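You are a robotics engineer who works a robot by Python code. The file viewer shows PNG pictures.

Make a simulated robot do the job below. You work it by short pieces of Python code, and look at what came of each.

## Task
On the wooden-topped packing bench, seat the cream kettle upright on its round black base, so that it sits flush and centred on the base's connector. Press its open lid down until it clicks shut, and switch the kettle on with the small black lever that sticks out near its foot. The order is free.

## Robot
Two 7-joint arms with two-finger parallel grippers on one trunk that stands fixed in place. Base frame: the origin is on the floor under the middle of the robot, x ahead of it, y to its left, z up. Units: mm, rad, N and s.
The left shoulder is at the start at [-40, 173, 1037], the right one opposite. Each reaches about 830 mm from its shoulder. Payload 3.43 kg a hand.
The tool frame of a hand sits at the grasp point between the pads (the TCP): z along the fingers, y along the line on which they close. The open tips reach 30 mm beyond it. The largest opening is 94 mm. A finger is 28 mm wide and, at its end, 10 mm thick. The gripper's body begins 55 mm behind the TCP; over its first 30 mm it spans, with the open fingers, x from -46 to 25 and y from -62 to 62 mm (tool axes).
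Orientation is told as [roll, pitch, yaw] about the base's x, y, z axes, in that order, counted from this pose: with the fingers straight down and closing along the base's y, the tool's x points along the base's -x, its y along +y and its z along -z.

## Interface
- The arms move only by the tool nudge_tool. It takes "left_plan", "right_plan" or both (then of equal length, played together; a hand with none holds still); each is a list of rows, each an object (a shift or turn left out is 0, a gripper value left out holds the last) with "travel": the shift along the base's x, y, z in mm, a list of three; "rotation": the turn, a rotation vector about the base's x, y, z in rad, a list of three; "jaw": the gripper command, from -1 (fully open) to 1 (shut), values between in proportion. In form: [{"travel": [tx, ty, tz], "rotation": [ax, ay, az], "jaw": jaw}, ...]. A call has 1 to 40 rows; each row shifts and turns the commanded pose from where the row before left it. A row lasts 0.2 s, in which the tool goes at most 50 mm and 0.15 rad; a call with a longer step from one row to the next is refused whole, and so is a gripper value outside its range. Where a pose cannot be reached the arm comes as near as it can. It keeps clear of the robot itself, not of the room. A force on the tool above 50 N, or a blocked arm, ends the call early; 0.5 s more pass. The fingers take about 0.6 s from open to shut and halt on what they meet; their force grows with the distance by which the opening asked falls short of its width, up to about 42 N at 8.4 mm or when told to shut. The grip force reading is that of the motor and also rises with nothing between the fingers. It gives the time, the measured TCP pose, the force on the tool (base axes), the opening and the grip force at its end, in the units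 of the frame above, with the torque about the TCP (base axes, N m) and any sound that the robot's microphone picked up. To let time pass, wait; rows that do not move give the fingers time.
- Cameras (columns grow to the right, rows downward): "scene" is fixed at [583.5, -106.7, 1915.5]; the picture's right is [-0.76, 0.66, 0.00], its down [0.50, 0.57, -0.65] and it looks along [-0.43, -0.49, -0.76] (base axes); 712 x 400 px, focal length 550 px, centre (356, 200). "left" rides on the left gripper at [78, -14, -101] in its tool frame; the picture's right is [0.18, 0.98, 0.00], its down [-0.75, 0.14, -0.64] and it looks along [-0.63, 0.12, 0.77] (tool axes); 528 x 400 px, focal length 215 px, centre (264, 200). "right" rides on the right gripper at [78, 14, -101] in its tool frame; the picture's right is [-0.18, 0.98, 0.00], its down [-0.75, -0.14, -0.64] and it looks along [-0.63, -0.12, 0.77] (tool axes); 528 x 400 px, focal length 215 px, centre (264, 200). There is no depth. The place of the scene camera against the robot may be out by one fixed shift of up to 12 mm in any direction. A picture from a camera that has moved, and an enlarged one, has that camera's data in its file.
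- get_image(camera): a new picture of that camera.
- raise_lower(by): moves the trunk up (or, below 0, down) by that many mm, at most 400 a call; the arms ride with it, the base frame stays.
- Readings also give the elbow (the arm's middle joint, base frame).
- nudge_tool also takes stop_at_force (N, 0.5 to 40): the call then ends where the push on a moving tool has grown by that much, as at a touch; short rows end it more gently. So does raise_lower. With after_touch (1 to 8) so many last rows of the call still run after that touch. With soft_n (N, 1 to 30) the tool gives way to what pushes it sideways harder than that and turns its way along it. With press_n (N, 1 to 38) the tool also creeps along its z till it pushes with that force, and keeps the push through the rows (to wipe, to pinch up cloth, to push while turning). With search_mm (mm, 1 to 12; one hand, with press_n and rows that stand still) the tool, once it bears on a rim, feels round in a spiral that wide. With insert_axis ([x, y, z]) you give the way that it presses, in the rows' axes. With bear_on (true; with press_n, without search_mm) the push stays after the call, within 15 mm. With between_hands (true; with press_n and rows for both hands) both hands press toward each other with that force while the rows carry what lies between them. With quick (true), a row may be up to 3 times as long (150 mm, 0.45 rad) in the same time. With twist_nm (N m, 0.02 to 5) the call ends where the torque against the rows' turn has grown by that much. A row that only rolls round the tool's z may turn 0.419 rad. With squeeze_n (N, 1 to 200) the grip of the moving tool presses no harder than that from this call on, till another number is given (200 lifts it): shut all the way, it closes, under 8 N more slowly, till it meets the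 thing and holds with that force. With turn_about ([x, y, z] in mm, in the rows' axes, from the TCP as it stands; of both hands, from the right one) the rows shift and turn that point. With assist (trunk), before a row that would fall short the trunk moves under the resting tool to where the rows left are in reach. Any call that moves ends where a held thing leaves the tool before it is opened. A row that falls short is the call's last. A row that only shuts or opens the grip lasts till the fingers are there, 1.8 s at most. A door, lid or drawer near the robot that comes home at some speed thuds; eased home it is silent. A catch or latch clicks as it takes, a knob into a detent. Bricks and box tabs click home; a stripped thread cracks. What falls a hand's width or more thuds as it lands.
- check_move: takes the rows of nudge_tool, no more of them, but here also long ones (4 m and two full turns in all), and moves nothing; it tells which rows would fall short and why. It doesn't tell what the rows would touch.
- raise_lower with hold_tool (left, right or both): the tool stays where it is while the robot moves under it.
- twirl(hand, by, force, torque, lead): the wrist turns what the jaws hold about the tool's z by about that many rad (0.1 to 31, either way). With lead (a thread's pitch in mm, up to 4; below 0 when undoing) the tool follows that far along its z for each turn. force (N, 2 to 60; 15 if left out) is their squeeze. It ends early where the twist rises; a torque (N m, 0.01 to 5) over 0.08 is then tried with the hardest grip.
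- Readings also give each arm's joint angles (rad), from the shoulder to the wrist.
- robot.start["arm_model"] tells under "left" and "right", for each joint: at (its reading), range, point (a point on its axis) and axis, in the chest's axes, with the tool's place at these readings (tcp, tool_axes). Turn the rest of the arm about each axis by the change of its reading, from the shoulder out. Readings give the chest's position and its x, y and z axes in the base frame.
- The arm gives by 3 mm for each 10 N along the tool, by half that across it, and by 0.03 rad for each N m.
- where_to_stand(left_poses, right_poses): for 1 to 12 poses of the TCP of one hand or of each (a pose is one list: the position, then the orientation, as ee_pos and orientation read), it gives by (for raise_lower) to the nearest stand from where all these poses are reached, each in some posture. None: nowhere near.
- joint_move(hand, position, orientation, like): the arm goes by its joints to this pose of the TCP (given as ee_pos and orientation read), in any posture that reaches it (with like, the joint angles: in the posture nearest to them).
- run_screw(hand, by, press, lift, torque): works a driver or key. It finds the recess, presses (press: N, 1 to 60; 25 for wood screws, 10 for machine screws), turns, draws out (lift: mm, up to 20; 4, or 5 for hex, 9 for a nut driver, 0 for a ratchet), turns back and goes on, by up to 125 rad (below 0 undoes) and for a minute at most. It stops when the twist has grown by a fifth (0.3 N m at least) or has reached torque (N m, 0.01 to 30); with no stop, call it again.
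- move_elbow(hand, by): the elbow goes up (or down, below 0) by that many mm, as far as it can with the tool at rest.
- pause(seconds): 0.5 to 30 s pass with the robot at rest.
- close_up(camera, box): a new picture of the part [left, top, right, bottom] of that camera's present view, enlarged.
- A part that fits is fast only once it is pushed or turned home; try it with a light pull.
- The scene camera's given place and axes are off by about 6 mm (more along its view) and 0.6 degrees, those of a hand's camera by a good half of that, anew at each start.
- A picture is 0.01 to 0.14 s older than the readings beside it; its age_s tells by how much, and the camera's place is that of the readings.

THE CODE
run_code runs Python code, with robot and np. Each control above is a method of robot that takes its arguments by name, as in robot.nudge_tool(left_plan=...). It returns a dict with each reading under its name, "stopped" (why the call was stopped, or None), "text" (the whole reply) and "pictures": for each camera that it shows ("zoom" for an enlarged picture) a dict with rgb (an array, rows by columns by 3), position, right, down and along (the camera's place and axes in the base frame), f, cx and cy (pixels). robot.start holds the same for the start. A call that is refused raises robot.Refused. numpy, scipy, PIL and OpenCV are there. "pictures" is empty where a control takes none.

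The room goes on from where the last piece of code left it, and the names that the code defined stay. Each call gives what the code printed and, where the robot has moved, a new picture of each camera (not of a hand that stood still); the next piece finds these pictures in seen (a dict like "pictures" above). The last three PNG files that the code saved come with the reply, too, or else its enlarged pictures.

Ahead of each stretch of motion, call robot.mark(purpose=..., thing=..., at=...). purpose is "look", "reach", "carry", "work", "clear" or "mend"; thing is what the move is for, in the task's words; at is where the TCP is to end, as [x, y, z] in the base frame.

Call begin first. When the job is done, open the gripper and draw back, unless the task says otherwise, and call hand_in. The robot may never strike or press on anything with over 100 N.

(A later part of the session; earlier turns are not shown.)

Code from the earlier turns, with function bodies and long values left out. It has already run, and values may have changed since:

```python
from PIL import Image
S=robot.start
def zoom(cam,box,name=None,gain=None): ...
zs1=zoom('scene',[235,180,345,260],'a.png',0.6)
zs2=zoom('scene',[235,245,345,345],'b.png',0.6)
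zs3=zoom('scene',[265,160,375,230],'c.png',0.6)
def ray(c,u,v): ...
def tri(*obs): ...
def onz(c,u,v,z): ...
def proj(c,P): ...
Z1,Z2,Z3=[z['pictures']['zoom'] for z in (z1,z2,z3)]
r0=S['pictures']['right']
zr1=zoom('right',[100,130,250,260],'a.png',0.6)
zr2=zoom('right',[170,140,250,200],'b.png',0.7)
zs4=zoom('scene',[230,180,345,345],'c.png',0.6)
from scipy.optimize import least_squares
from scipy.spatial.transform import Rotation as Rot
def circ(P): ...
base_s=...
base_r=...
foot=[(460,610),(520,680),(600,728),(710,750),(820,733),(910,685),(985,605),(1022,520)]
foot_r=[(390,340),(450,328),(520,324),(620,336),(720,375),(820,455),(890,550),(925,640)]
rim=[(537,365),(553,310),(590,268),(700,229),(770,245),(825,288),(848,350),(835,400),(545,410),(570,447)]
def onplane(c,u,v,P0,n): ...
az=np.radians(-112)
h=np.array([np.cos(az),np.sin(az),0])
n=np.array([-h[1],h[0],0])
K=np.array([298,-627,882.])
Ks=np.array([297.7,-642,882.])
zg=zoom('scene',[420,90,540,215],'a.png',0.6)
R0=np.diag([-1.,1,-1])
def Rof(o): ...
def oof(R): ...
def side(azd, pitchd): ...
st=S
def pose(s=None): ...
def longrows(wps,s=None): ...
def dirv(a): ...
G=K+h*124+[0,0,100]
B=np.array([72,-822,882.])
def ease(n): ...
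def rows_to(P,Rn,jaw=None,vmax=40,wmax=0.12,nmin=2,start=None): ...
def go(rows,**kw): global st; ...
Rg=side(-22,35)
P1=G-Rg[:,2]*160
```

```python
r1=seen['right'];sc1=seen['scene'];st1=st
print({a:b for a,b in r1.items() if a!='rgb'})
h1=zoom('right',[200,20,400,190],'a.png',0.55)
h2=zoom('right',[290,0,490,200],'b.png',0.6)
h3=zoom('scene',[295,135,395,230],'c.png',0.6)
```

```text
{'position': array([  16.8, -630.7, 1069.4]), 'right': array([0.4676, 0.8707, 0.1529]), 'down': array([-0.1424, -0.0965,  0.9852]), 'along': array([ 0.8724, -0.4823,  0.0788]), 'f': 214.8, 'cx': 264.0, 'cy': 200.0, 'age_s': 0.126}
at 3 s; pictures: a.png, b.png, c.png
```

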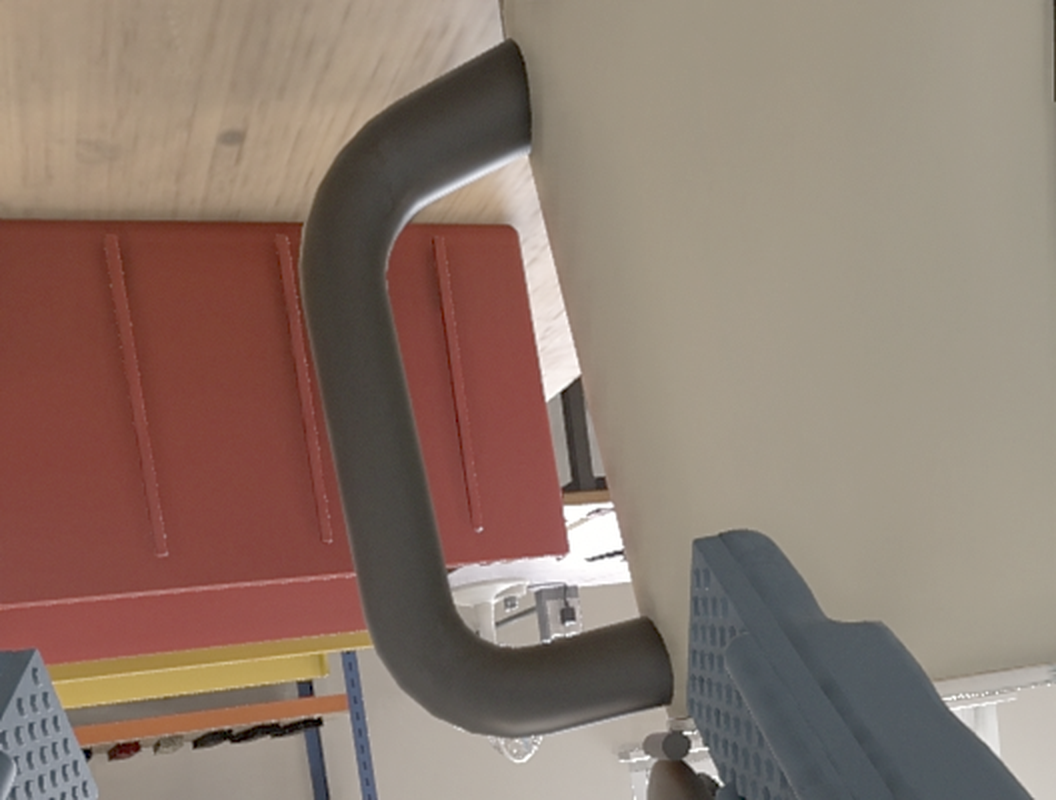

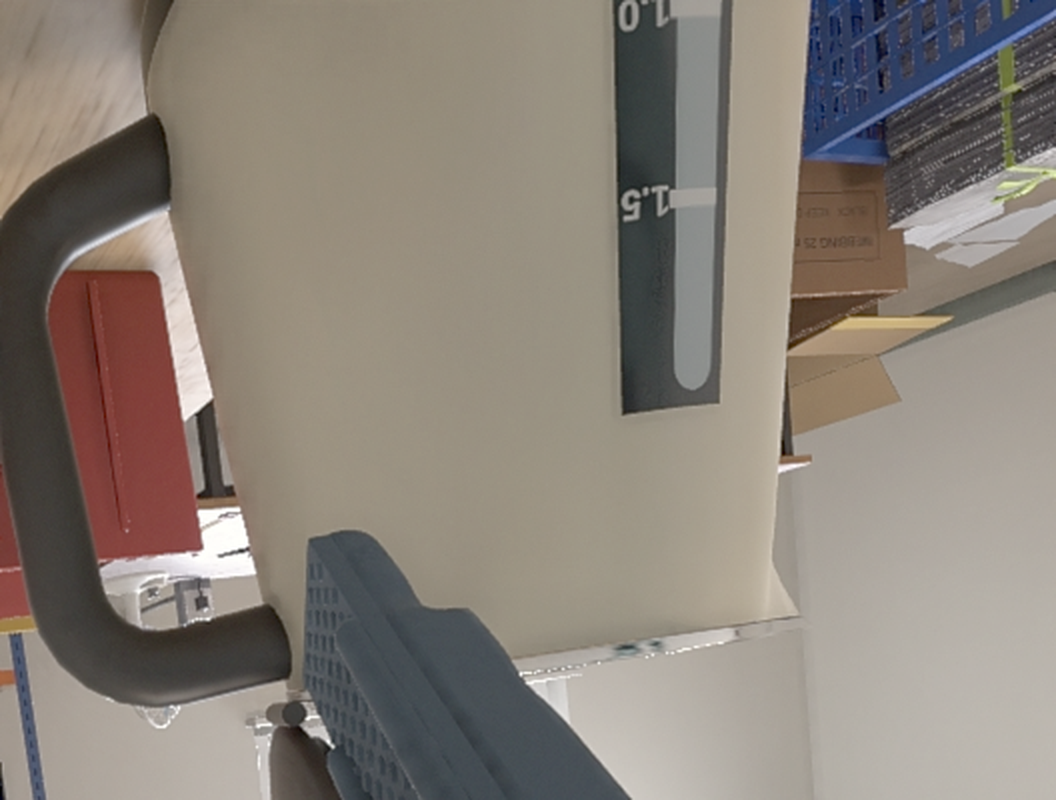

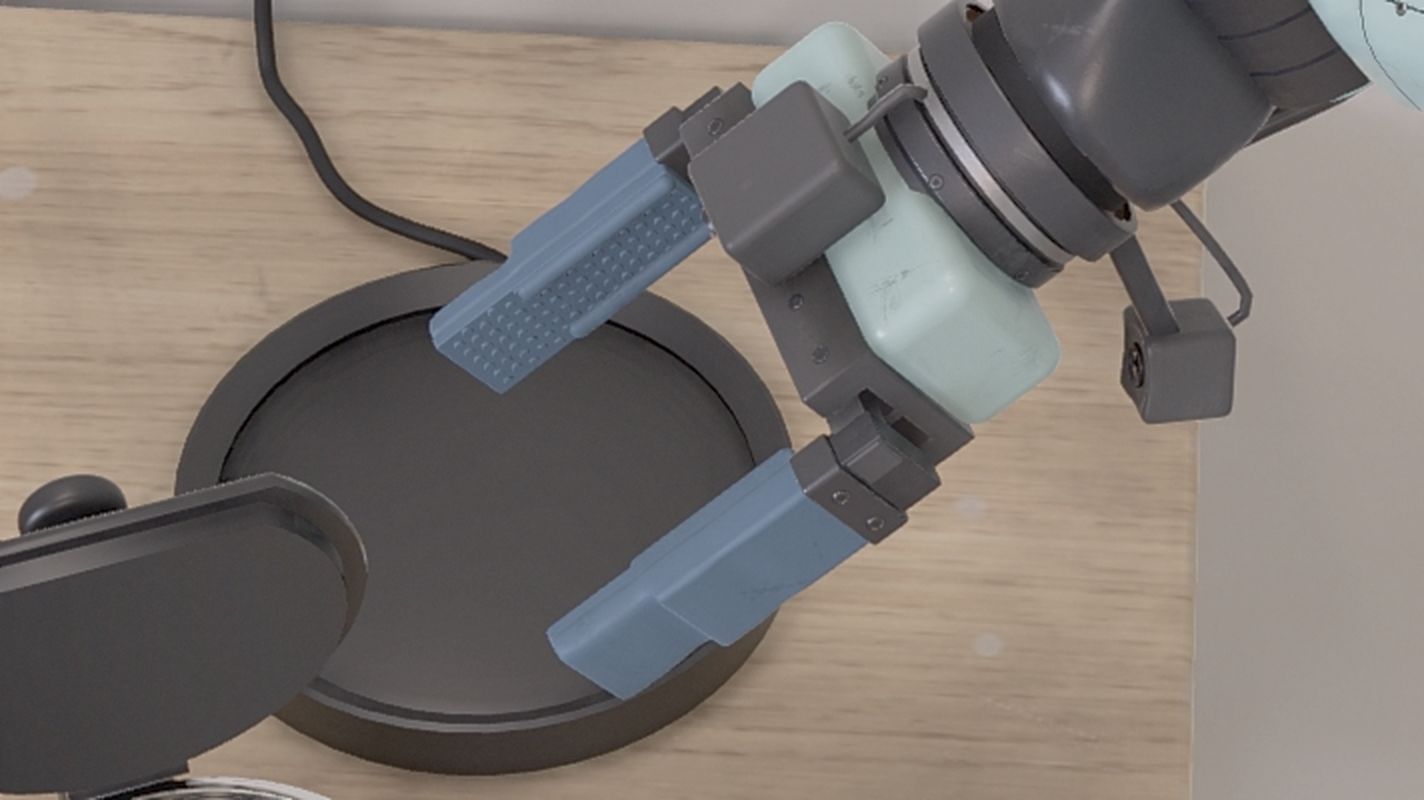

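```python
p0,Rt0=pose(S);p1,Rt1=pose(st1)
def cor(c,x,Rt=None):
    c=dict(c)
    if Rt is None: dR=Rot.from_rotvec(x[3:6]).as_matrix();dp=x[0:3]
    else: dR=Rot.from_rotvec(Rt@x[9:12]).as_matrix();dp=Rt@x[6:9]
    c['position']=np.array(c['position'])+dp
    for k in ('right','down','along'): c[k]=dR@np.array(c[k])
    return c
# known points: (cam,Rt,u,v (2x coords),world)
w=46.9;fx=13.5
known=[(h3,None,436,342,p1+Rt1@[-fx,-w,30]),(h3,None,502,393,p1+Rt1@[fx,-w,30]),(h3,None,553,622,p1+Rt1@[-fx,w,30]),
(zg,None,475,543,p0+Rt0@[-fx,-w,30]),(zg,None,545,495,p0+Rt0@[fx,-w,30]),(zg,None,756,757,p0+Rt0@[-fx,w,30]),
(h1,Rt1,694,540,p1+Rt1@[fx,w,30]),(h1,Rt1,38,650,p1+Rt1@[fx,-w,30]),(zr2,Rt0,335,238,p0+Rt0@[fx,-w,30]),(zr2,Rt0,510,635,p0+Rt0@[-fx,-w,30])]
pts=dict(
spot1=[(zs2,None,1038,640),(zr2,Rt0,925,447)],spot2=[(zs2,None,1378,412),(zr1,Rt0,877,25)],
spot3=[(zs3,None,1371,590),(Z3,Rt0,754,86)],spot4=[(zs3,None,1349,402),(Z3,Rt0,574,3)],
g0=[(zr1,Rt0,766,474),(h2,Rt1,720,403)],g15=[(zr2,Rt0,610,718),(h2,Rt1,716,196)],g10=[(zr2,Rt0,652,587),(h2,Rt1,720,6)],
r1b=[(zr1,Rt0,182,362),(h1,Rt1,111,236)],r1t=[(zr1,Rt0,47,519),(h1,Rt1,163,556),(zs4,None,470,50)],
r2b=[(zr1,Rt0,312,419),(h1,Rt1,283,236),(zs4,None,478,287)],r2t=[(zr1,Rt0,203,579),(h1,Rt1,327,543),(zs4,None,445,150)],
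r3b=[(h1,Rt1,440,238),(zs4,None,452,387)],r3t=[(h1,Rt1,478,531),(zs4,None,414,250)],
spout=[(zs2,None,733,353),(h2,Rt1,803,622)],hinge=[(zs1,None,640,460),(h1,Rt1,677,745)],
lev1=[(zs2,None,1018,113),(zr2,Rt0,168,205)],lev2=[(zs2,None,1084,160),(zr2,Rt0,285,165)])
def bundle(known,pts):
    names=list(pts);x0=np.r_[np.zeros(12),np.concatenate([tri(*[(c,u/2,v/2) for c,R,u,v in pts[k]])[0] for k in names])]
    def e(c,R,u,v,P,x):
        p,d=ray(cor(c,x,R),u/2,v/2);return np.cross(P-p,d)
    def res(x):
        r=[x[0:3]/8,x[3:6]/0.008,x[6:9]/2.5,x[9:12]/0.005]
        for c,R,u,v,P in known: r.append(e(c,R,u,v,P,x)/1.0)
        for i,k in enumerate(names):
            for c,R,u,v in pts[k]: r.append(e(c,R,u,v,x[12+3*i:15+3*i],x)/0.7)
        zz=np.array([x[14+3*i] for i,k in enumerate(names) if k.startswith('spot')]);r.append((zz-zz.mean())/0.3)
        return np.concatenate(r)
    s=least_squares(res,x0,x_scale='jac');x=s.x
    print('cost',s.cost,x[:12].round(4))
    print([round(float(np.linalg.norm(e(*k,x))),1) for k in known])
    out={}
    for i,k in enumerate(names):
        out[k]=x[12+3*i:15+3*i];print(k,out[k].round(1),[round(float(np.linalg.norm(e(*o,out[k],x))),1) for o in pts[k]])
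    return x[:12],out
X,PT=bundle(known,pts)
zt=np.mean([PT[k][2] for k in PT if k.startswith('spot')]);print(zt)
print('foot',circ([onz(cor(zs2,X),u/2,v/2,zt) for u,v in foot])[:2],circ([onz(cor(zr2,X,Rt0),u/2,v/2,zt) for u,v in foot_r])[:2])
for dz in (15,20,25,30):
    print(dz,circ([onz(cor(zs3,X),u/2,v/2,zt+dz) for u,v in base_s])[:2],circ([onz(cor(Z3,X,Rt0),u,v,zt+dz) for u,v in base_r])[:2])
zr=PT['spout'][2]
print('rim',circ([onz(cor(zs4,X),u/2,v/2,zr) for u,v in rim])[:2],onz(cor(zs1,X),497/2,500/2,PT['hinge'][2]))
```

```text
cost 1023.6644444908155 [-3.01960e+01  6.30500e-01 -9.10040e+00  3.01000e-02 -2.50000e-03
  4.73000e-02  1.47170e+00 -1.49593e+01  6.32530e+00 -2.39000e-02
 -5.70000e-02 -7.58000e-02]
[11.0, 11.9, 9.3, 4.3, 5.6, 6.2, 4.7, 5.5, 6.1, 5.1]
spot1 [ 276.8 -510.1  923.6] [1.9, 1.7]
spot2 [ 171.4 -508.3  923.6] [2.3, 2.0]
spot3 [  28.4 -666.8  923.9] [1.4, 1.2]
spot4 [   3.  -705.3  924.1] [3.3, 2.7]
g0 [ 296.7 -572.7 1014.4] [1.8, 1.8]
g15 [ 299.9 -573.5  965.5] [1.0, 1.0]
g10 [ 304.2 -572.   921.7] [0.8, 0.8]
r1b [ 284.2 -831.5  921.1] [1.2, 1.2]
r1t [ 278.2 -830.5 1018.5] [2.6, 7.8, 5.3]
r2b [ 315.8 -790.5  924.5] [3.2, 3.6, 1.8]
r2t [ 314.2 -791.3 1018.4] [3.9, 7.5, 3.8]
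r3b [ 350.  -752.2  921.6] [2.1, 2.1]
r3t [ 349.6 -751.8 1016.3] [6.4, 6.4]
spout [ 331.6 -544.2 1072. ] [2.2, 2.2]
hinge [ 269.2 -671.1 1077.8] [8.1, 8.1]
lev1 [ 197.9 -624.3  941.3] [0.3, 0.3]
lev2 [ 193.  -602.4  941.3] [0.4, 0.4]
923.8140319645635
foot (array([ 311.1, -590.9]), np.float64(73.5)) (array([ 310.7, -593. ]), np.float64(72.4))
15 (array([ 107.8, -784. ]), np.float64(84.0)) (array([ 111.5, -778.1]), np.float64(80.2))
20 (array([ 110.1, -780.5]), np.float64(83.6)) (array([ 109.7, -774. ]), np.float64(79.2))
25 (array([ 112.4, -777. ]), np.float64(83.1)) (array([ 108. , -769.9]), np.float64(78.3))
30 (array([ 114.7, -773.5]), np.float64(82.7)) (array([ 106.3, -765.8]), np.float64(77.3))
rim (array([ 302.8, -613.6]), np.float64(57.6)) [ 298.01793035 -669.8465132  1077.84512672]
at 3 s; pictures: none, as the robot has not moved
```

```python
for c,p,R in ((r0,p0,Rt0),(r1,p1,Rt1),(h1,p1,Rt1)):
    print((R.T@(c['position']-p)).round(1),[(R.T@c[k]).round(3) for k in ('right','down','along')],c['f'],c['cx'],c['cy'])
for c,R,u,v,P in known:
    p,d=ray(c,u/2,v/2);print((u,v),(proj(c,P)*2).round(0),np.linalg.norm(np.cross(P-p,d)).round(1))
for k,o in pts.items(): print(k,tri(*[(c,u/2,v/2) for c,R,u,v in o]))
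```

```text
[  77.9   15.6 -102.8] [array([-0.185,  0.983,  0.001]), array([-0.753, -0.141, -0.642]), array([-0.631, -0.119,  0.766])] 214.8 264.0 200.0
[  78.    15.3 -101.5] [array([-0.183,  0.983, -0.   ]), array([-0.754, -0.141, -0.642]), array([-0.631, -0.117,  0.767])] 214.8 264.0 200.0
[  78.    15.3 -101.5] [array([-0.183,  0.983, -0.   ]), array([-0.754, -0.141, -0.642]), array([-0.631, -0.117,  0.767])] 505.5 179.3 423.5
(436, 342) [[454. 396.]] 14.0
(502, 393) [[518. 440.]] 12.7
(553, 622) [[564. 674.]] 12.4
(475, 543) [[499. 582.]] 11.9
(545, 495) [[568. 532.]] 11.8
(756, 757) [[776. 791.]] 9.8
(694, 540) [[673. 552.]] 3.0
(38, 650) [[ 24. 663.]] 2.9
(335, 238) [[306. 267.]] 2.1
(510, 635) [[486. 666.]] 2.3
spot1 (array([ 266.6, -544.2,  883.8]), [6.6, 6.6])
spot2 (array([ 155.8, -535.3,  886.4]), [7.0, 7.0])
spot3 (array([  -9.7, -703.6,  882.1]), [8.0, 8.0])
spot4 (array([ -40.6, -745.2,  882.6]), [8.2, 8.2])
g0 (array([ 252. , -581.7, 1023.4]), [1.5, 1.5])
g15 (array([ 246.7, -580.9,  984.9]), [1.2, 1.2])
g10 (array([ 243.7, -578.1,  951.9]), [1.7, 1.7])
r1b (array([ 202.6, -787.7,  958.2]), [19.5, 19.5])
r1t (array([ 257. , -854.5, 1008.5]), [22.3, 35.8, 24.1])
r2b (array([ 292.9, -812.2,  913.9]), [21.6, 32.6, 23.6])
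r2t (array([ 294.2, -814.3, 1008.7]), [20.3, 33.4, 22.9])
r3b (array([ 342.1, -766.5,  919.2]), [24.5, 24.5])
r3t (array([ 343.7, -769. , 1013.7]), [25.6, 25.6])
spout (array([ 332. , -559.4, 1075.4]), [6.9, 6.9])
hinge (array([ 266.3, -683.2, 1079.6]), [5.8, 5.8])
lev1 (array([ 177.2, -662. ,  905.4]), [7.3, 7.3])
lev2 (array([ 173.4, -637.6,  906.2]), [7.4, 7.4])
at 3 s; pictures: none, as the robot has not moved
```

```python
del pts['r1b']
pts.update(r1t=[(zr1,Rt0,47,519),(zs4,None,470,50)],
r2b=[(zr1,Rt0,312,419),(h1,Rt1,111,236),(zs4,None,478,287)],r2t=[(zr1,Rt0,203,579),(h1,Rt1,163,556),(zs4,None,445,150)],
r3b=[(h1,Rt1,283,236),(zs4,None,452,387)],r3t=[(h1,Rt1,327,543),(zs4,None,414,250)],
r4b=[(h1,Rt1,440,238),(zs4,None,423,497)],r4t=[(h1,Rt1,478,531),(zs4,None,382,358)])
X,PT=bundle(known,pts)
zt=np.mean([PT[k][2] for k in PT if k.startswith('spot')]);print(zt)
print('foot',circ([onz(cor(zs2,X),u/2,v/2,zt) for u,v in foot])[:2],circ([onz(cor(zr2,X,Rt0),u/2,v/2,zt) for u,v in foot_r])[:2])
for dz in (15,20,25,30):
    print(dz,circ([onz(cor(zs3,X),u/2,v/2,zt+dz) for u,v in base_s])[:2],circ([onz(cor(Z3,X,Rt0),u,v,zt+dz) for u,v in base_r])[:2])
zr=PT['spout'][2]
print('rim',circ([onz(cor(zs4,X),u/2,v/2,zr) for u,v in rim])[:2],onz(cor(zs1,X),497/2,500/2,PT['hinge'][2]))
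print('lid edge',[onz(cor(zs1,X),u/2,v/2,1165).round(1) for u,v in ((297,226),(740,111))])
```

```text
cost 22.496335813428633 [-3.6000e+00  9.5372e+00  2.1001e+00  3.3000e-03 -8.7000e-03  1.4000e-03
  7.6600e-02 -2.5010e+00 -7.2130e-01  5.0000e-04 -5.2000e-03 -6.7000e-03]
[2.0, 0.5, 1.8, 0.5, 0.5, 1.9, 1.0, 0.3, 0.5, 0.3]
spot1 [ 272.1 -540.2  878.4] [0.0, 0.0]
spot2 [ 160.5 -532.2  878.4] [0.2, 0.2]
spot3 [  -5.2 -699.8  878.4] [0.4, 0.4]
spot4 [ -36.1 -741.6  878.4] [0.5, 0.4]
g0 [ 256.1 -582.8 1023.4] [0.7, 0.7]
g15 [ 251.4 -582.2  983.9] [0.3, 0.3]
g10 [ 248.8 -579.6  950. ] [0.7, 0.7]
r1t [ 254.2 -885.2  991.9] [0.0, 0.0]
r2b [ 296.9 -845.1  887.8] [0.9, 0.2, 0.8]
r2t [ 295.2 -843.1  992.6] [0.7, 0.5, 1.0]
r3b [ 337.9 -803.4  888. ] [0.1, 0.1]
r3t [ 336.1 -803.   992.8] [0.0, 0.0]
spout [ 336.8 -553.6 1073.8] [1.3, 1.3]
hinge [ 268.1 -679.5 1076.9] [1.0, 1.0]
lev1 [ 181.9 -658.2  901.5] [0.0, 0.0]
lev2 [ 178.  -634.   901.6] [0.2, 0.2]
r4b [ 379.9 -762.   888. ] [0.2, 0.2]
r4t [ 377.  -762.3  993.5] [0.5, 0.5]
878.4088549292273
foot (array([ 303.2, -630.3]), np.float64(78.3)) (array([ 305.5, -630. ]), np.float64(77.9))
15 (array([  73.8, -831.2]), np.float64(91.2)) (array([  78.4, -832.6]), np.float64(90.8))
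20 (array([  76.3, -827.6]), np.float64(90.7)) (array([  77.2, -828.3]), np.float64(89.9))
25 (array([  78.8, -824. ]), np.float64(90.3)) (array([  76. , -823.9]), np.float64(88.9))
30 (array([  81.3, -820.4]), np.float64(89.8)) (array([  74.9, -819.6]), np.float64(88.0))
rim (array([ 303.8, -628.6]), np.float64(59.3)) [ 294.83384759 -688.49856204 1076.88933749]
lid edge [array([ 316.4, -700.4, 1165. ]), array([ 240.4, -670.3, 1165. ])]
at 3 s; pictures: none, as the robot has not moved
```

```python
K=np.array([304.2,-629.8,zt]);h=dirv(-112.5);n=dirv(-22.5)
c=cor(h1,X,Rt1)
for nm,L in dict(outer=[(510,39),(390,103),(330,165),(301,255),(315,360),(338,480),(362,610),(400,690),(500,736),(660,706)],inner=[(528,152),(420,208),(388,265),(403,370),(428,480),(452,590),(475,635),(520,648),(645,617)],body=[(532,165),(582,380),(620,530),(640,612)]).items():
    print(nm,[(int(round((P-K)@h)),int(round(P[2]-zt))) for P in [onplane(c,u/2,v/2,K,n) for u,v in L]])
well=[(333,360),(380,265),(470,190),(580,140),(700,124),(830,140),(940,190),(1020,262),(1058,350)]
well_r=[(146,150),(152,120),(175,98),(155,190),(190,243),(250,288),(310,309),(350,308)]
for dz in (8,10,12,14,16):
    print(dz,circ([onz(cor(zs3,X),u/2,v/2,zt+dz) for u,v in well])[:2],circ([onz(cor(Z3,X,Rt0),u,v,zt+dz) for u,v in well_r])[:2])
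print('base bottom',circ([onz(cor(zs3,X),u/2,v/2,zt) for u,v in [(402,687),(480,730),(580,758),(690,767),(800,754),(900,720),(1000,657),(1070,580),(1100,510)]]))
print('lever',[(onz(cor(zs2,X),u/2,v/2,901.5)-K).round(1) for u,v in [(1018,111),(1085,158),(1013,225),(960,165)]])
for nm,(u,v) in dict(lidtop=(520,168),knobtop=(497,116),knob=(503,150),hinge=(568,480)).items():
    P=onplane(cor(zs1,X),u/2,v/2,K,n);print(nm,((P-K)@h).round(0),(P[2]-zt).round(0))
```

```text
outer [(77, 24), (107, 33), (124, 44), (134, 64), (135, 89), (133, 120), (132, 153), (125, 175), (102, 191), (61, 189)]
inner [(76, 51), (103, 58), (113, 70), (113, 96), (111, 124), (109, 152), (104, 164), (93, 169), (62, 166)]
body [(75, 54), (70, 106), (65, 144), (63, 165)]
8 (array([  73.5, -832.2]), np.float64(79.7)) (array([  78.5, -830.5]), np.float64(81.1))
10 (array([  74.5, -830.8]), np.float64(79.6)) (array([  78. , -828.8]), np.float64(80.7))
12 (array([  75.4, -829.4]), np.float64(79.4)) (array([  77.6, -827.1]), np.float64(80.4))
14 (array([  76.4, -828. ]), np.float64(79.2)) (array([  77.1, -825.4]), np.float64(80.1))
16 (array([  77.4, -826.5]), np.float64(79.1)) (array([  76.6, -823.7]), np.float64(79.7))
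base bottom (array([  76.6, -827.8]), np.float64(90.5), array([ 0.2,  0.1, -0.3, -0.2,  0.1,  0.1,  0.1,  0.3, -0.4]))
lever [array([-122.7,  -29. ,   23.1]), array([-126.9,   -4.9,   23.1]), array([-98.3,  -1. ,  23.1]), array([-99.5, -25.6,  23.1])]
lidtop 30.0 322.0
knobtop 58.0 305.0
knob 60.0 294.0
hinge 56.0 201.0
at 3 s; pictures: none, as the robot has not moved
```

```python
G=K+h*121.5+[0,0,125]
Rg=Rot.from_rotvec(-0.05*n).as_matrix()@side(-22.5,36)
robot.mark(purpose='reach',thing='cream kettle (handle)',at=G.round(0).tolist())
go(rows_to(G,Rg,jaw=-0.08,vmax=24));
st2=st
a=zoom('right',[130,0,528,300],'a.png',0.6)
b=zoom('scene',[230,180,345,345],'b.png',0.6)
```

```text
t: 6.0
right_ee_pos: [257.7, -742.2, 1002.7]
right_orientation: [-0.087, -0.94, -0.32]
right_wrist_force: [0.1, 0.2, 0.5]
right_torque: [-0.02, -0.02, 0.01]
right_grip_width: 51.2
right_grip_force: 0.1
right_joint angles: [0.93, 0.424, -0.485, 1.358, 1.419, 0.85, -1.82]
right_elbow: [66.5, -400.3, 1242.7]
right joints allow a turn about the tool's z of: [4.712, -1.222]
trunk travel left (down, up): [-311.0, 25.0]
chest position: [-69.8, 0.3, 1041.1]
chest axes: [[0.9941, 0.0, -0.1089], [0.0, 1.0, 0.0], [0.1089, 0.0, 0.9941]]
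at 6 s; pictures: scene, right, a.png, b.png
```

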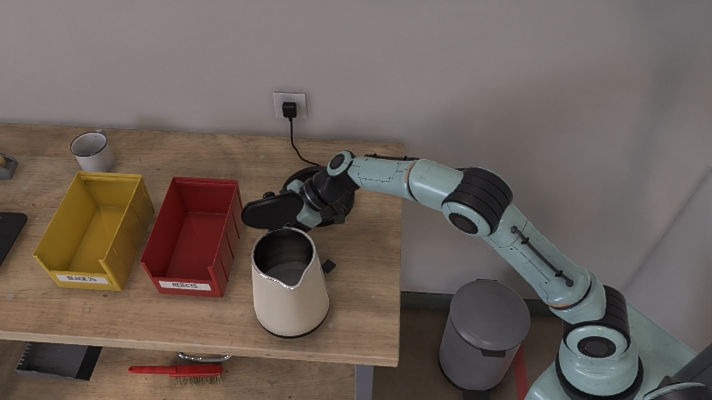

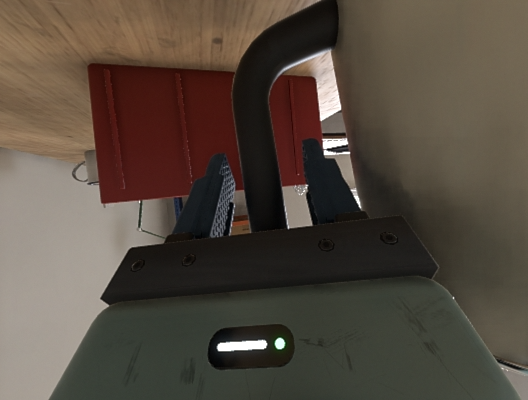

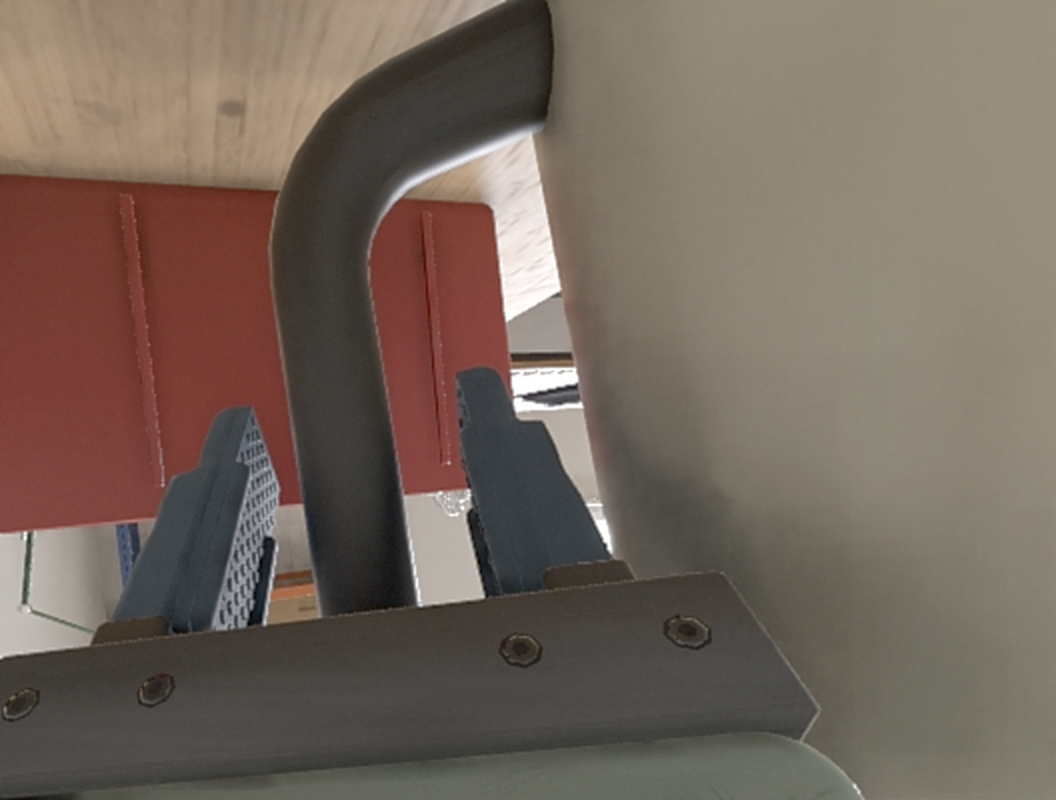

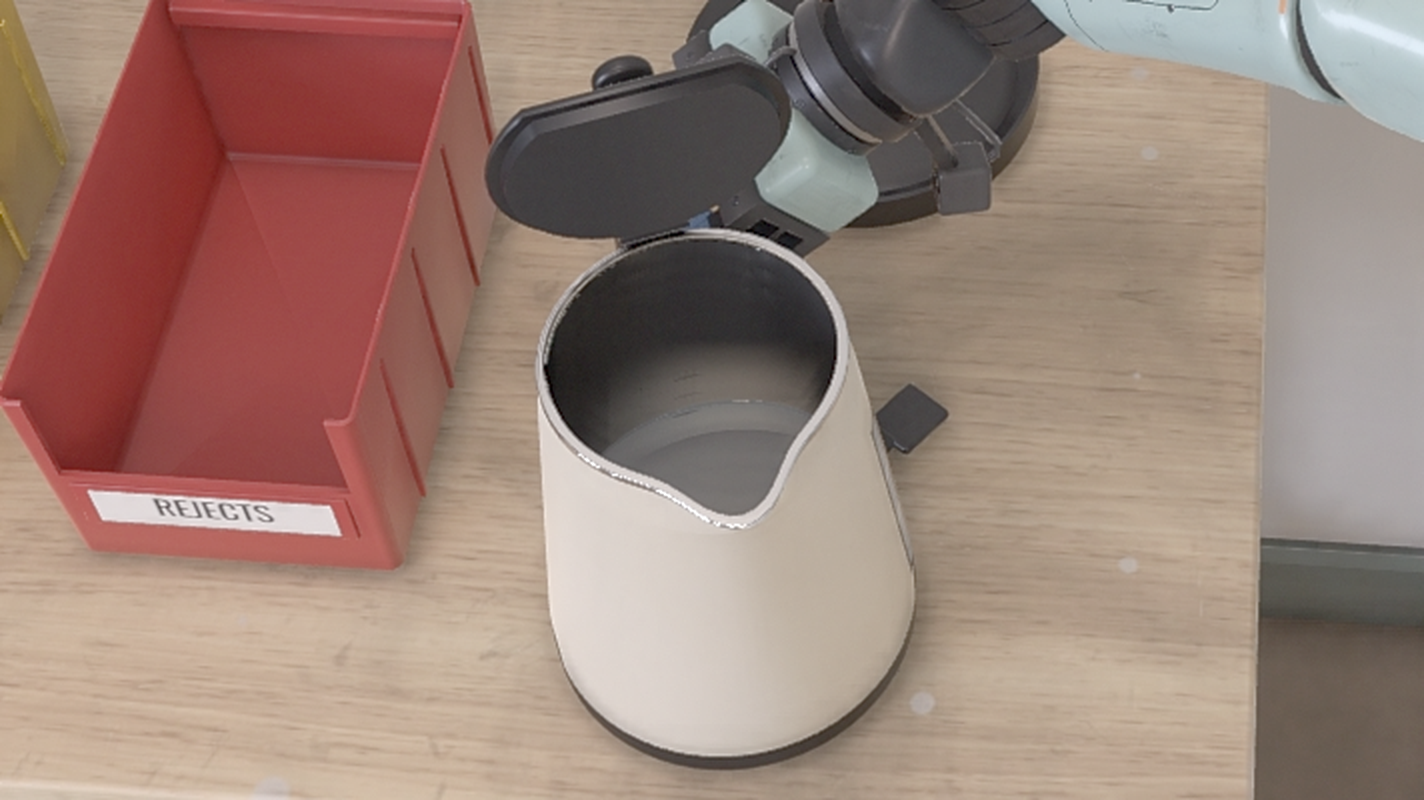

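```python
p2,Rt2=pose();c=cor(a,X,Rt2)
for nm,L in dict(outer=[(370,75),(300,150),(270,250),(287,400),(320,610)],inner=[(543,130),(410,190),(370,260),(390,420),(417,602)]).items():
    print(nm,[(round(float((P-K)@h),1),int(round(P[2]-zt))) for P in [onplane(c,u/2,v/2,K,n) for u,v in L]])
go([dict(jaw=1.0)]);st3=st
g3=zoom('right',[130,0,528,300]);s3=zoom('scene',[230,150,345,345])
assert 15<st['right_grip_width']<30
P=pose()[0]+[0,0,50]
robot.mark(purpose='carry',thing='cream kettle',at=P.round(0).tolist())
go(rows_to(P,Rot.from_rotvec(0.035*n).as_matrix()@pose()[1],vmax=10));st4=st
g4=zoom('right',[130,0,528,300],'a.png',0.6);s4=zoom('scene',[230,150,345,345],'b.png',0.6)
Image.fromarray(np.hstack([g3['rgb'],g4['rgb']])).save('c.png')
```

```text
outer [(110.0, 34), (126.6, 46), (135.4, 67), (134.9, 100), (132.0, 149)]
inner [(74.9, 50), (103.5, 58), (113.4, 72), (112.0, 107), (109.4, 148)]
t: 6.5
right_ee_pos: [256.9, -742.8, 1003.3]
right_orientation: [-0.088, -0.94, -0.321]
right_wrist_force: [-0.3, -1.5, 0.2]
right_mean force: [-0.13, -0.59, 0.03]
right_torque: [0.0, 0.0, -0.04]
right_grip_width: 27.1
right_grip_force: 42.5
right_joint angles: [0.93, 0.424, -0.485, 1.358, 1.421, 0.848, -1.82]
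right_elbow: [66.5, -400.3, 1242.7]
right joints allow a turn about the tool's z of: [4.712, -1.222]
trunk travel left (down, up): [-311.0, 25.0]
chest position: [-69.9, 0.2, 1041.1]
chest axes: [[0.9941, 0.0, -0.1088], [0.0, 1.0, 0.0001], [0.1088, -0.0001, 0.9941]]
t: 9.1
right_ee_pos: [258.2, -745.0, 1052.7]
right_orientation: [-0.042, -0.934, -0.355]
right_wrist_force: [0.1, -0.3, -16.2]
right_torque: [-1.43, 0.62, 0.0]
right_grip_width: 30.6
right_grip_force: 42.6
right_joint angles: [0.918, 0.38, -0.518, 1.26, 1.295, 0.922, -1.628]
right_elbow: [58.7, -391.2, 1253.0]
right joints allow a turn about the tool's z of: [4.538, -1.396]
trunk travel left (down, up): [-311.0, 25.0]
chest position: [-70.0, -1.5, 1041.2]
chest axes: [[0.994, 0.0001, -0.1094], [0.0, 1.0, 0.0012], [0.1094, -0.0012, 0.994]]
at 9 s; pictures: scene, right, a.png, b.png, c.png
```

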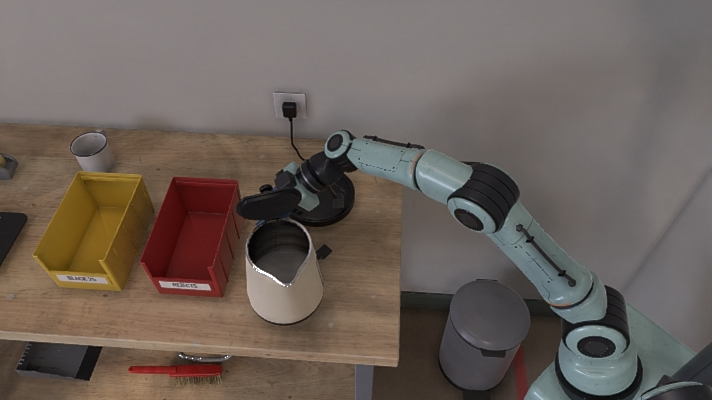

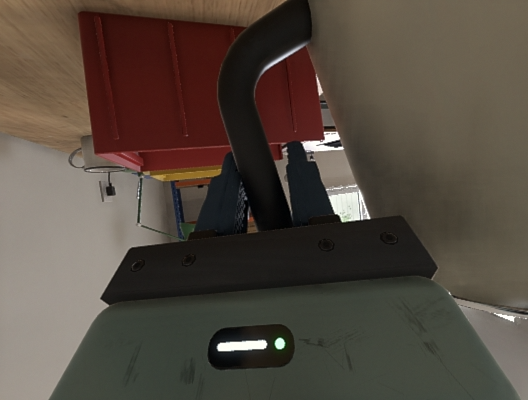

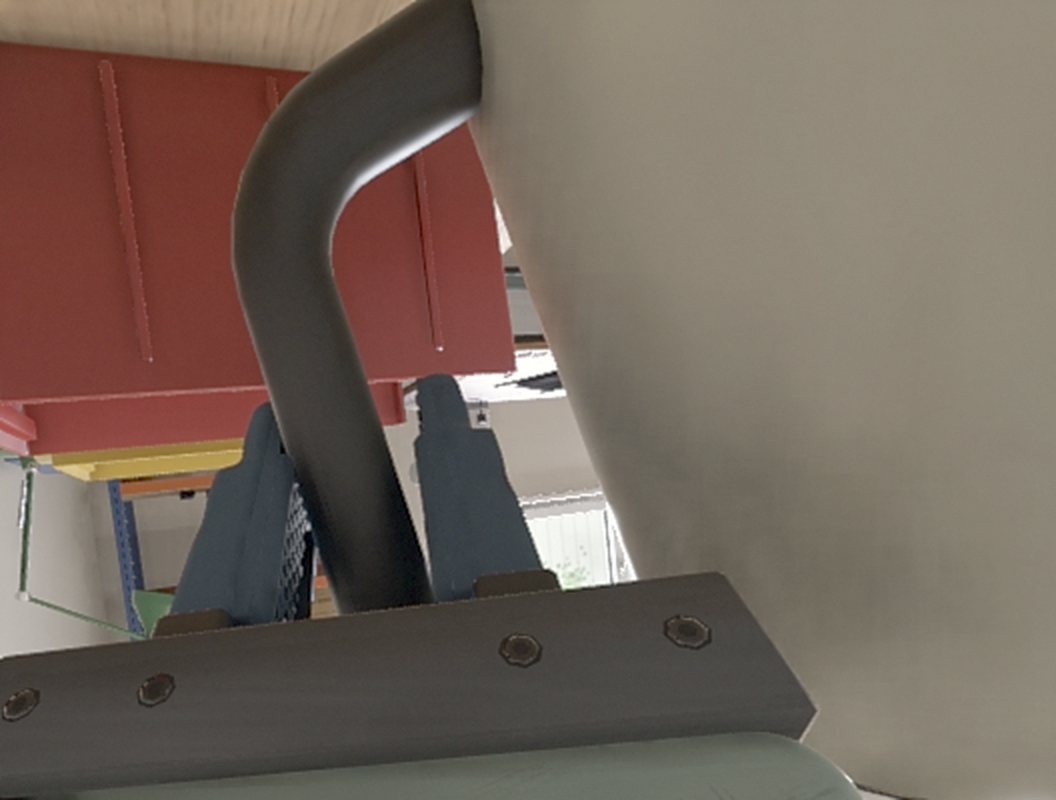

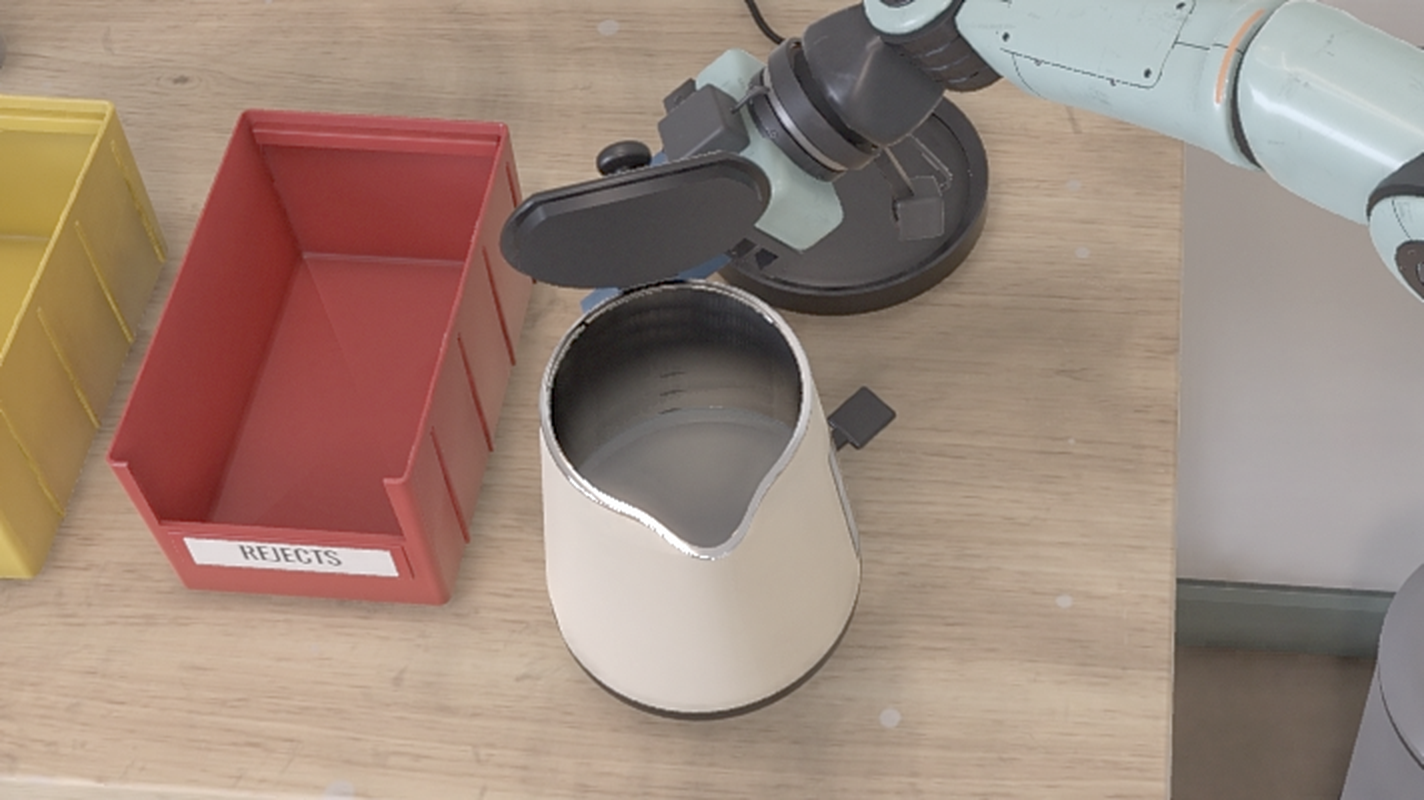

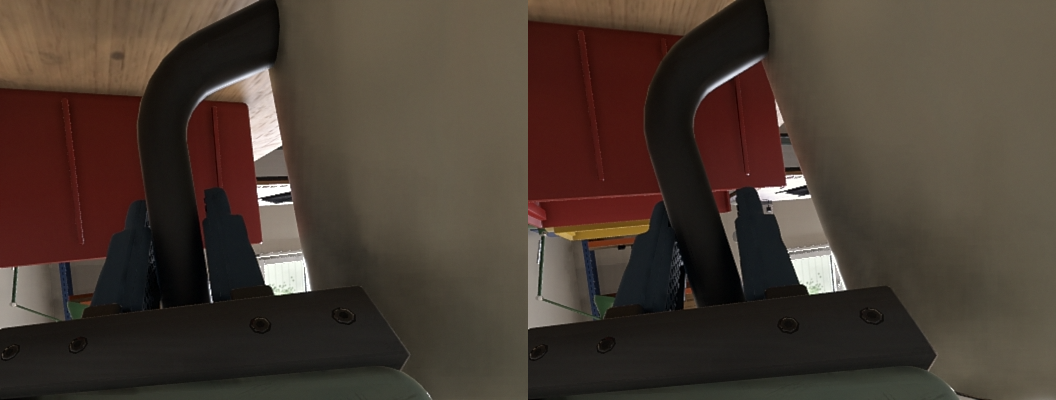

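```python
import cv2
KA=np.stack([h,n,[0,0,1]],1)  # kettle axes: x to handle, y lateral, z up
print(np.linalg.det(KA))
def tok(P): return KA.T@(np.array(P)-K)
MP={k:tok(PT[k]) for k in ('lev1','lev2')}
MP['spout']=tok(onz(cor(zs4,X),733/2,529/2,PT['spout'][2]))
for k,(u,v) in dict(lidA=(297,226),lidB=(740,111)).items(): MP[k]=tok(onz(cor(zs1,X),u/2,v/2,zt+302))
print({k:v.round(1) for k,v in MP.items()})
ca=cor(a,X,Rt2)
HO=np.array([tok(onplane(ca,u/2,v/2,K,n)) for u,v in [(505,2),(370,75),(330,108),(300,150),(279,195),(270,250),(287,400),(320,610),(328,660)]])
HI=np.array([tok(onplane(ca,u/2,v/2,K,n)) for u,v in [(543,130),(410,190),(383,218),(370,260),(390,420),(417,602),(424,650)]])
def ring(r,z,a0=0,a1=360,m=181):
    t=np.radians(np.linspace(a0,a1,m));return np.c_[r*np.cos(t),r*np.sin(t),np.full(m,z)]
CUR=dict(foot=ring(78.2,0),rim=ring(59.3,195.4),ho=HO,hi=HI)
def dcurve(q,L):
    A=L[:-1];D=L[1:]-A;t=(((q-A)*D).sum(1)/(D*D).sum(1)).clip(0,1);E=q-A-D*t[:,None];d=np.linalg.norm(E,axis=1);i=d.argmin()
    return d[i]*np.sign(D[i,0]*E[i,1]-D[i,1]*E[i,0])
def fit(obs,P0,Rk0):
    def T(x): return P0+x[:3],Rot.from_rotvec(x[3:]/100).as_matrix()@Rk0
    def res(x):
        P,R=T(x);r=[]
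        for c,k,L in obs:
            if k in MP:
                W=P+R@MP[k];s=np.linalg.norm(W-c['position'])/c['f'];r+=list((proj(c,W)[0]-np.array(L)/2)*s*(0.3 if k.startswith('lid') else 1))
            else:
                W=P+CUR[k]@R.T;s=np.linalg.norm(W.mean(0)-c['position'])/c['f'];Q=proj(c,W);r+=[dcurve(np.array(q)/2,Q)*s for q in L]
        return np.array(r)
    s=least_squares(res,np.zeros(6));P,R=T(s.x)
    print('rms',np.sqrt((s.fun**2).mean()).round(2),'foot',P.round(1),'up',R[:,2].round(3),'handle az',np.degrees(np.arctan2(R[1,0],R[0,0])).round(1));return P,R
def overlay(c,P,R,name,extra=()):
    im=cv2.resize((255*(c['rgb']/255.)**0.6).astype(np.uint8),None,fx=2,fy=2,interpolation=cv2.INTER_CUBIC)
    for W in [P+L[::(4 if len(L)>50 else 1)]@R.T for L in CUR.values()]+[P+np.array(list(MP.values()))@R.T]+list(extra):
        for q in proj(c,W)*2:
            if np.abs(q).max()<5000: cv2.circle(im,(int(q[0]),int(q[1])),2,(0,255,0),-1)
    Image.fromarray(im).save(name)
p4,Rt4=pose(st4);cs=cor(s4,X);ch=cor(g4,X,Rt4)
obs=[(cs,'lev1',(864,386)),(cs,'lev2',(896,414)),(cs,'spout',(712,560)),(cs,'lidA',(531,199)),(cs,'lidB',(734,152)),
(cs,'foot',[(570,655),(620,699),(700,720),(780,699),(830,655)]),(cs,'rim',[(541,400),(560,342),(760,303),(811,385)]),
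(ch,'ho',[(412,2),(305,75),(258,137),(232,235),(262,370),(340,612)]),(ch,'hi',[(460,123),(360,186),(332,250),(372,400),(433,600)])]
Pk4,Rk4=fit(obs,K+[0,0,35],KA)
overlay(cs,Pk4,Rk4,'a.png');overlay(ch,Pk4,Rk4,'b.png')
print('tcp in kettle',(Rk4.T@(p4-Pk4)).round(1),tok(pose(st3)[0]).round(1))
g4b=zoom('right',[130,0,528,300]);print(np.abs(g4b['rgb'].astype(int)-g4['rgb']).mean())
Image.fromarray(np.hstack([g4['rgb'],g4b['rgb']])).save('c.png')
```

```text
1.0
{'lev1': array([  73.1, -102.1,   23.1]), 'lev2': array([  52.2, -114.9,   23.2]), 'spout': array([-81.1,   3. , 195.4]), 'lidA': array([ 47.1,  38.5, 302. ]), 'lidB': array([ 48.3, -41.5, 302. ])}
rms 0.55 foot [ 301.3 -651.9  909.9] up [0.048 0.125 0.991] handle az -114.5
tcp in kettle [120.8   0.5 127.8] [122.5  -0.5 124.9]
0.929927398989899
at 9 s; pictures: a.png, b.png, c.png
```

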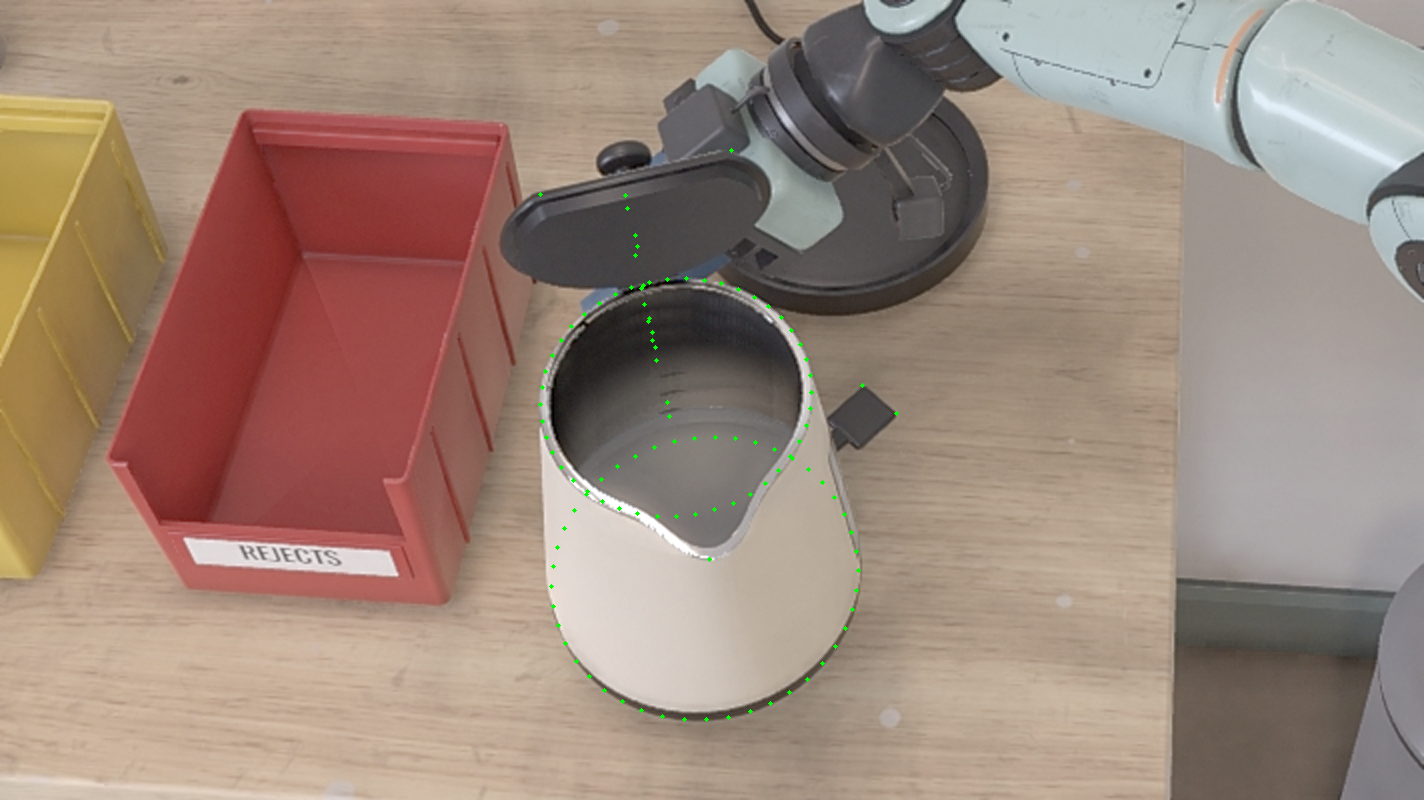

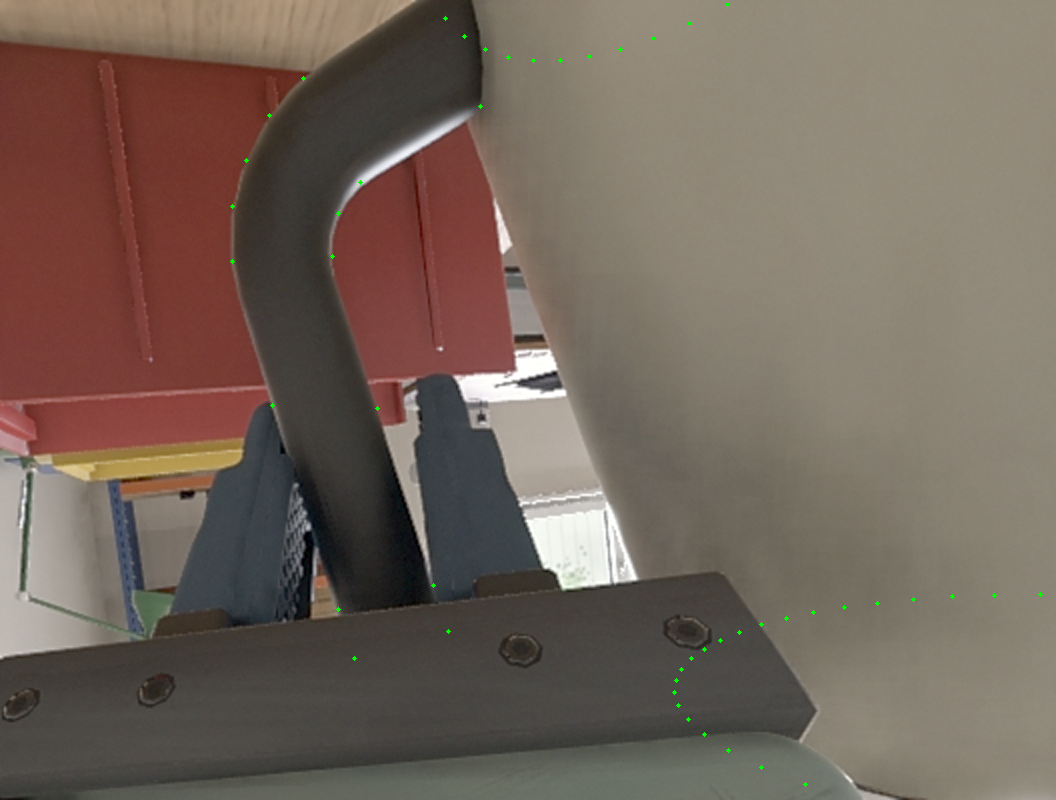

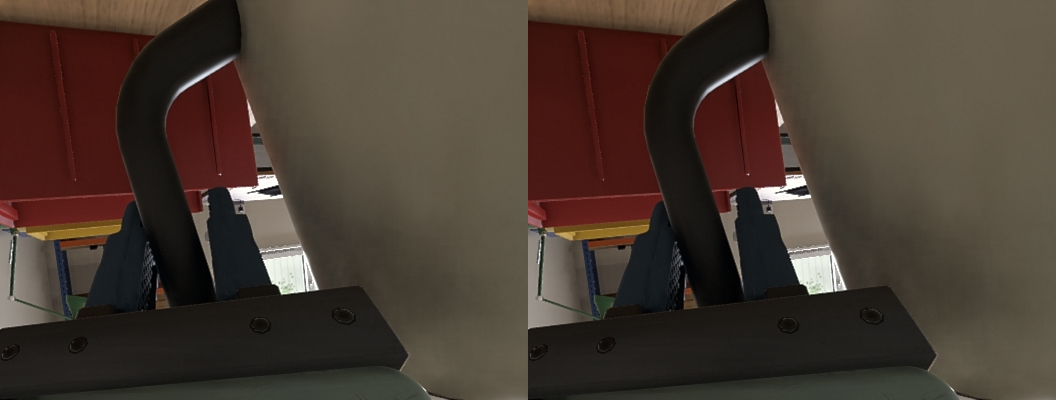

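```python
B=np.array([76.7,-827.6,zt])
def kax(ha): return np.stack([dirv(ha),dirv(ha+90),[0,0,1]],1)
def rows_from(poses,start=None,jaws=None):
    p,R=start or pose();rows=[]
    for i,(P,Rn) in enumerate(poses):
        r=dict(travel=(np.array(P)-p).tolist(),rotation=Rot.from_matrix(Rn@R.T).as_rotvec().tolist())
        if jaws is not None and jaws[i] is not None: r['jaw']=float(jaws[i])
        rows.append(r);p=np.array(P,float);R=Rn
    return rows
def sm(t): t=np.clip(t,0,1);return t*t*(3-2*t)
tk=Rk4.T@(p4-Pk4);Rtk=Rk4.T@Rt4
HA=-165;N=22;poses=[]
tilt=Rot.from_matrix(kax(-114.5).T@Rk4).as_rotvec()
Pe=B+[0,0,38]
for i in range(1,N+1):
    t=i/N;s=sm(t)
    Rk=kax(-114.5+(HA+114.5)*s)@Rot.from_rotvec(tilt*(1-sm(t*2.5))).as_matrix()
    P=Pk4+(Pe-Pk4)*s+[0,0,16*np.sin(np.pi*t)]
    poses.append((P+Rk@tk,Rk@Rtk))
rows=rows_from(poses)
r=robot.check_move(right_plan=rows+[dict(travel=[0,0,-35])]);print(r['text'])
if 'every row' in r['text']:
    robot.mark(purpose='carry',thing='cream kettle',at=poses[-1][0].round(0).tolist())
    go(rows);st5=st
    g5=zoom('right',[130,0,528,300],'a.png',0.6);s5=zoom('scene',[260,70,390,235],'b.png',0.6)
    Image.fromarray(np.hstack([g4['rgb'],g5['rgb']])).save('c.png')
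```

```text
every row is in reach
t: 14.8
right_ee_pos: [-40.4, -857.0, 1045.4]
right_orientation: [0.196, -0.923, -1.423]
right_wrist_force: [-0.8, 0.6, -15.9]
right_torque: [-0.5, 1.59, 0.01]
right_grip_width: 31.7
right_grip_force: 42.0
right_joint angles: [1.29, 0.49, -0.723, 1.225, 1.546, 0.806, -1.248]
right_elbow: [4.1, -431.4, 1229.8]
right joints allow a turn about the tool's z of: [4.189, -1.745]
trunk travel left (down, up): [-311.0, 25.0]
chest position: [-69.3, -0.7, 1041.9]
chest axes: [[0.9942, 0.0001, -0.1074], [0.0, 1.0, 0.0013], [0.1074, -0.0013, 0.9942]]
at 15 s; pictures: scene, right, a.png, b.png, c.png
```

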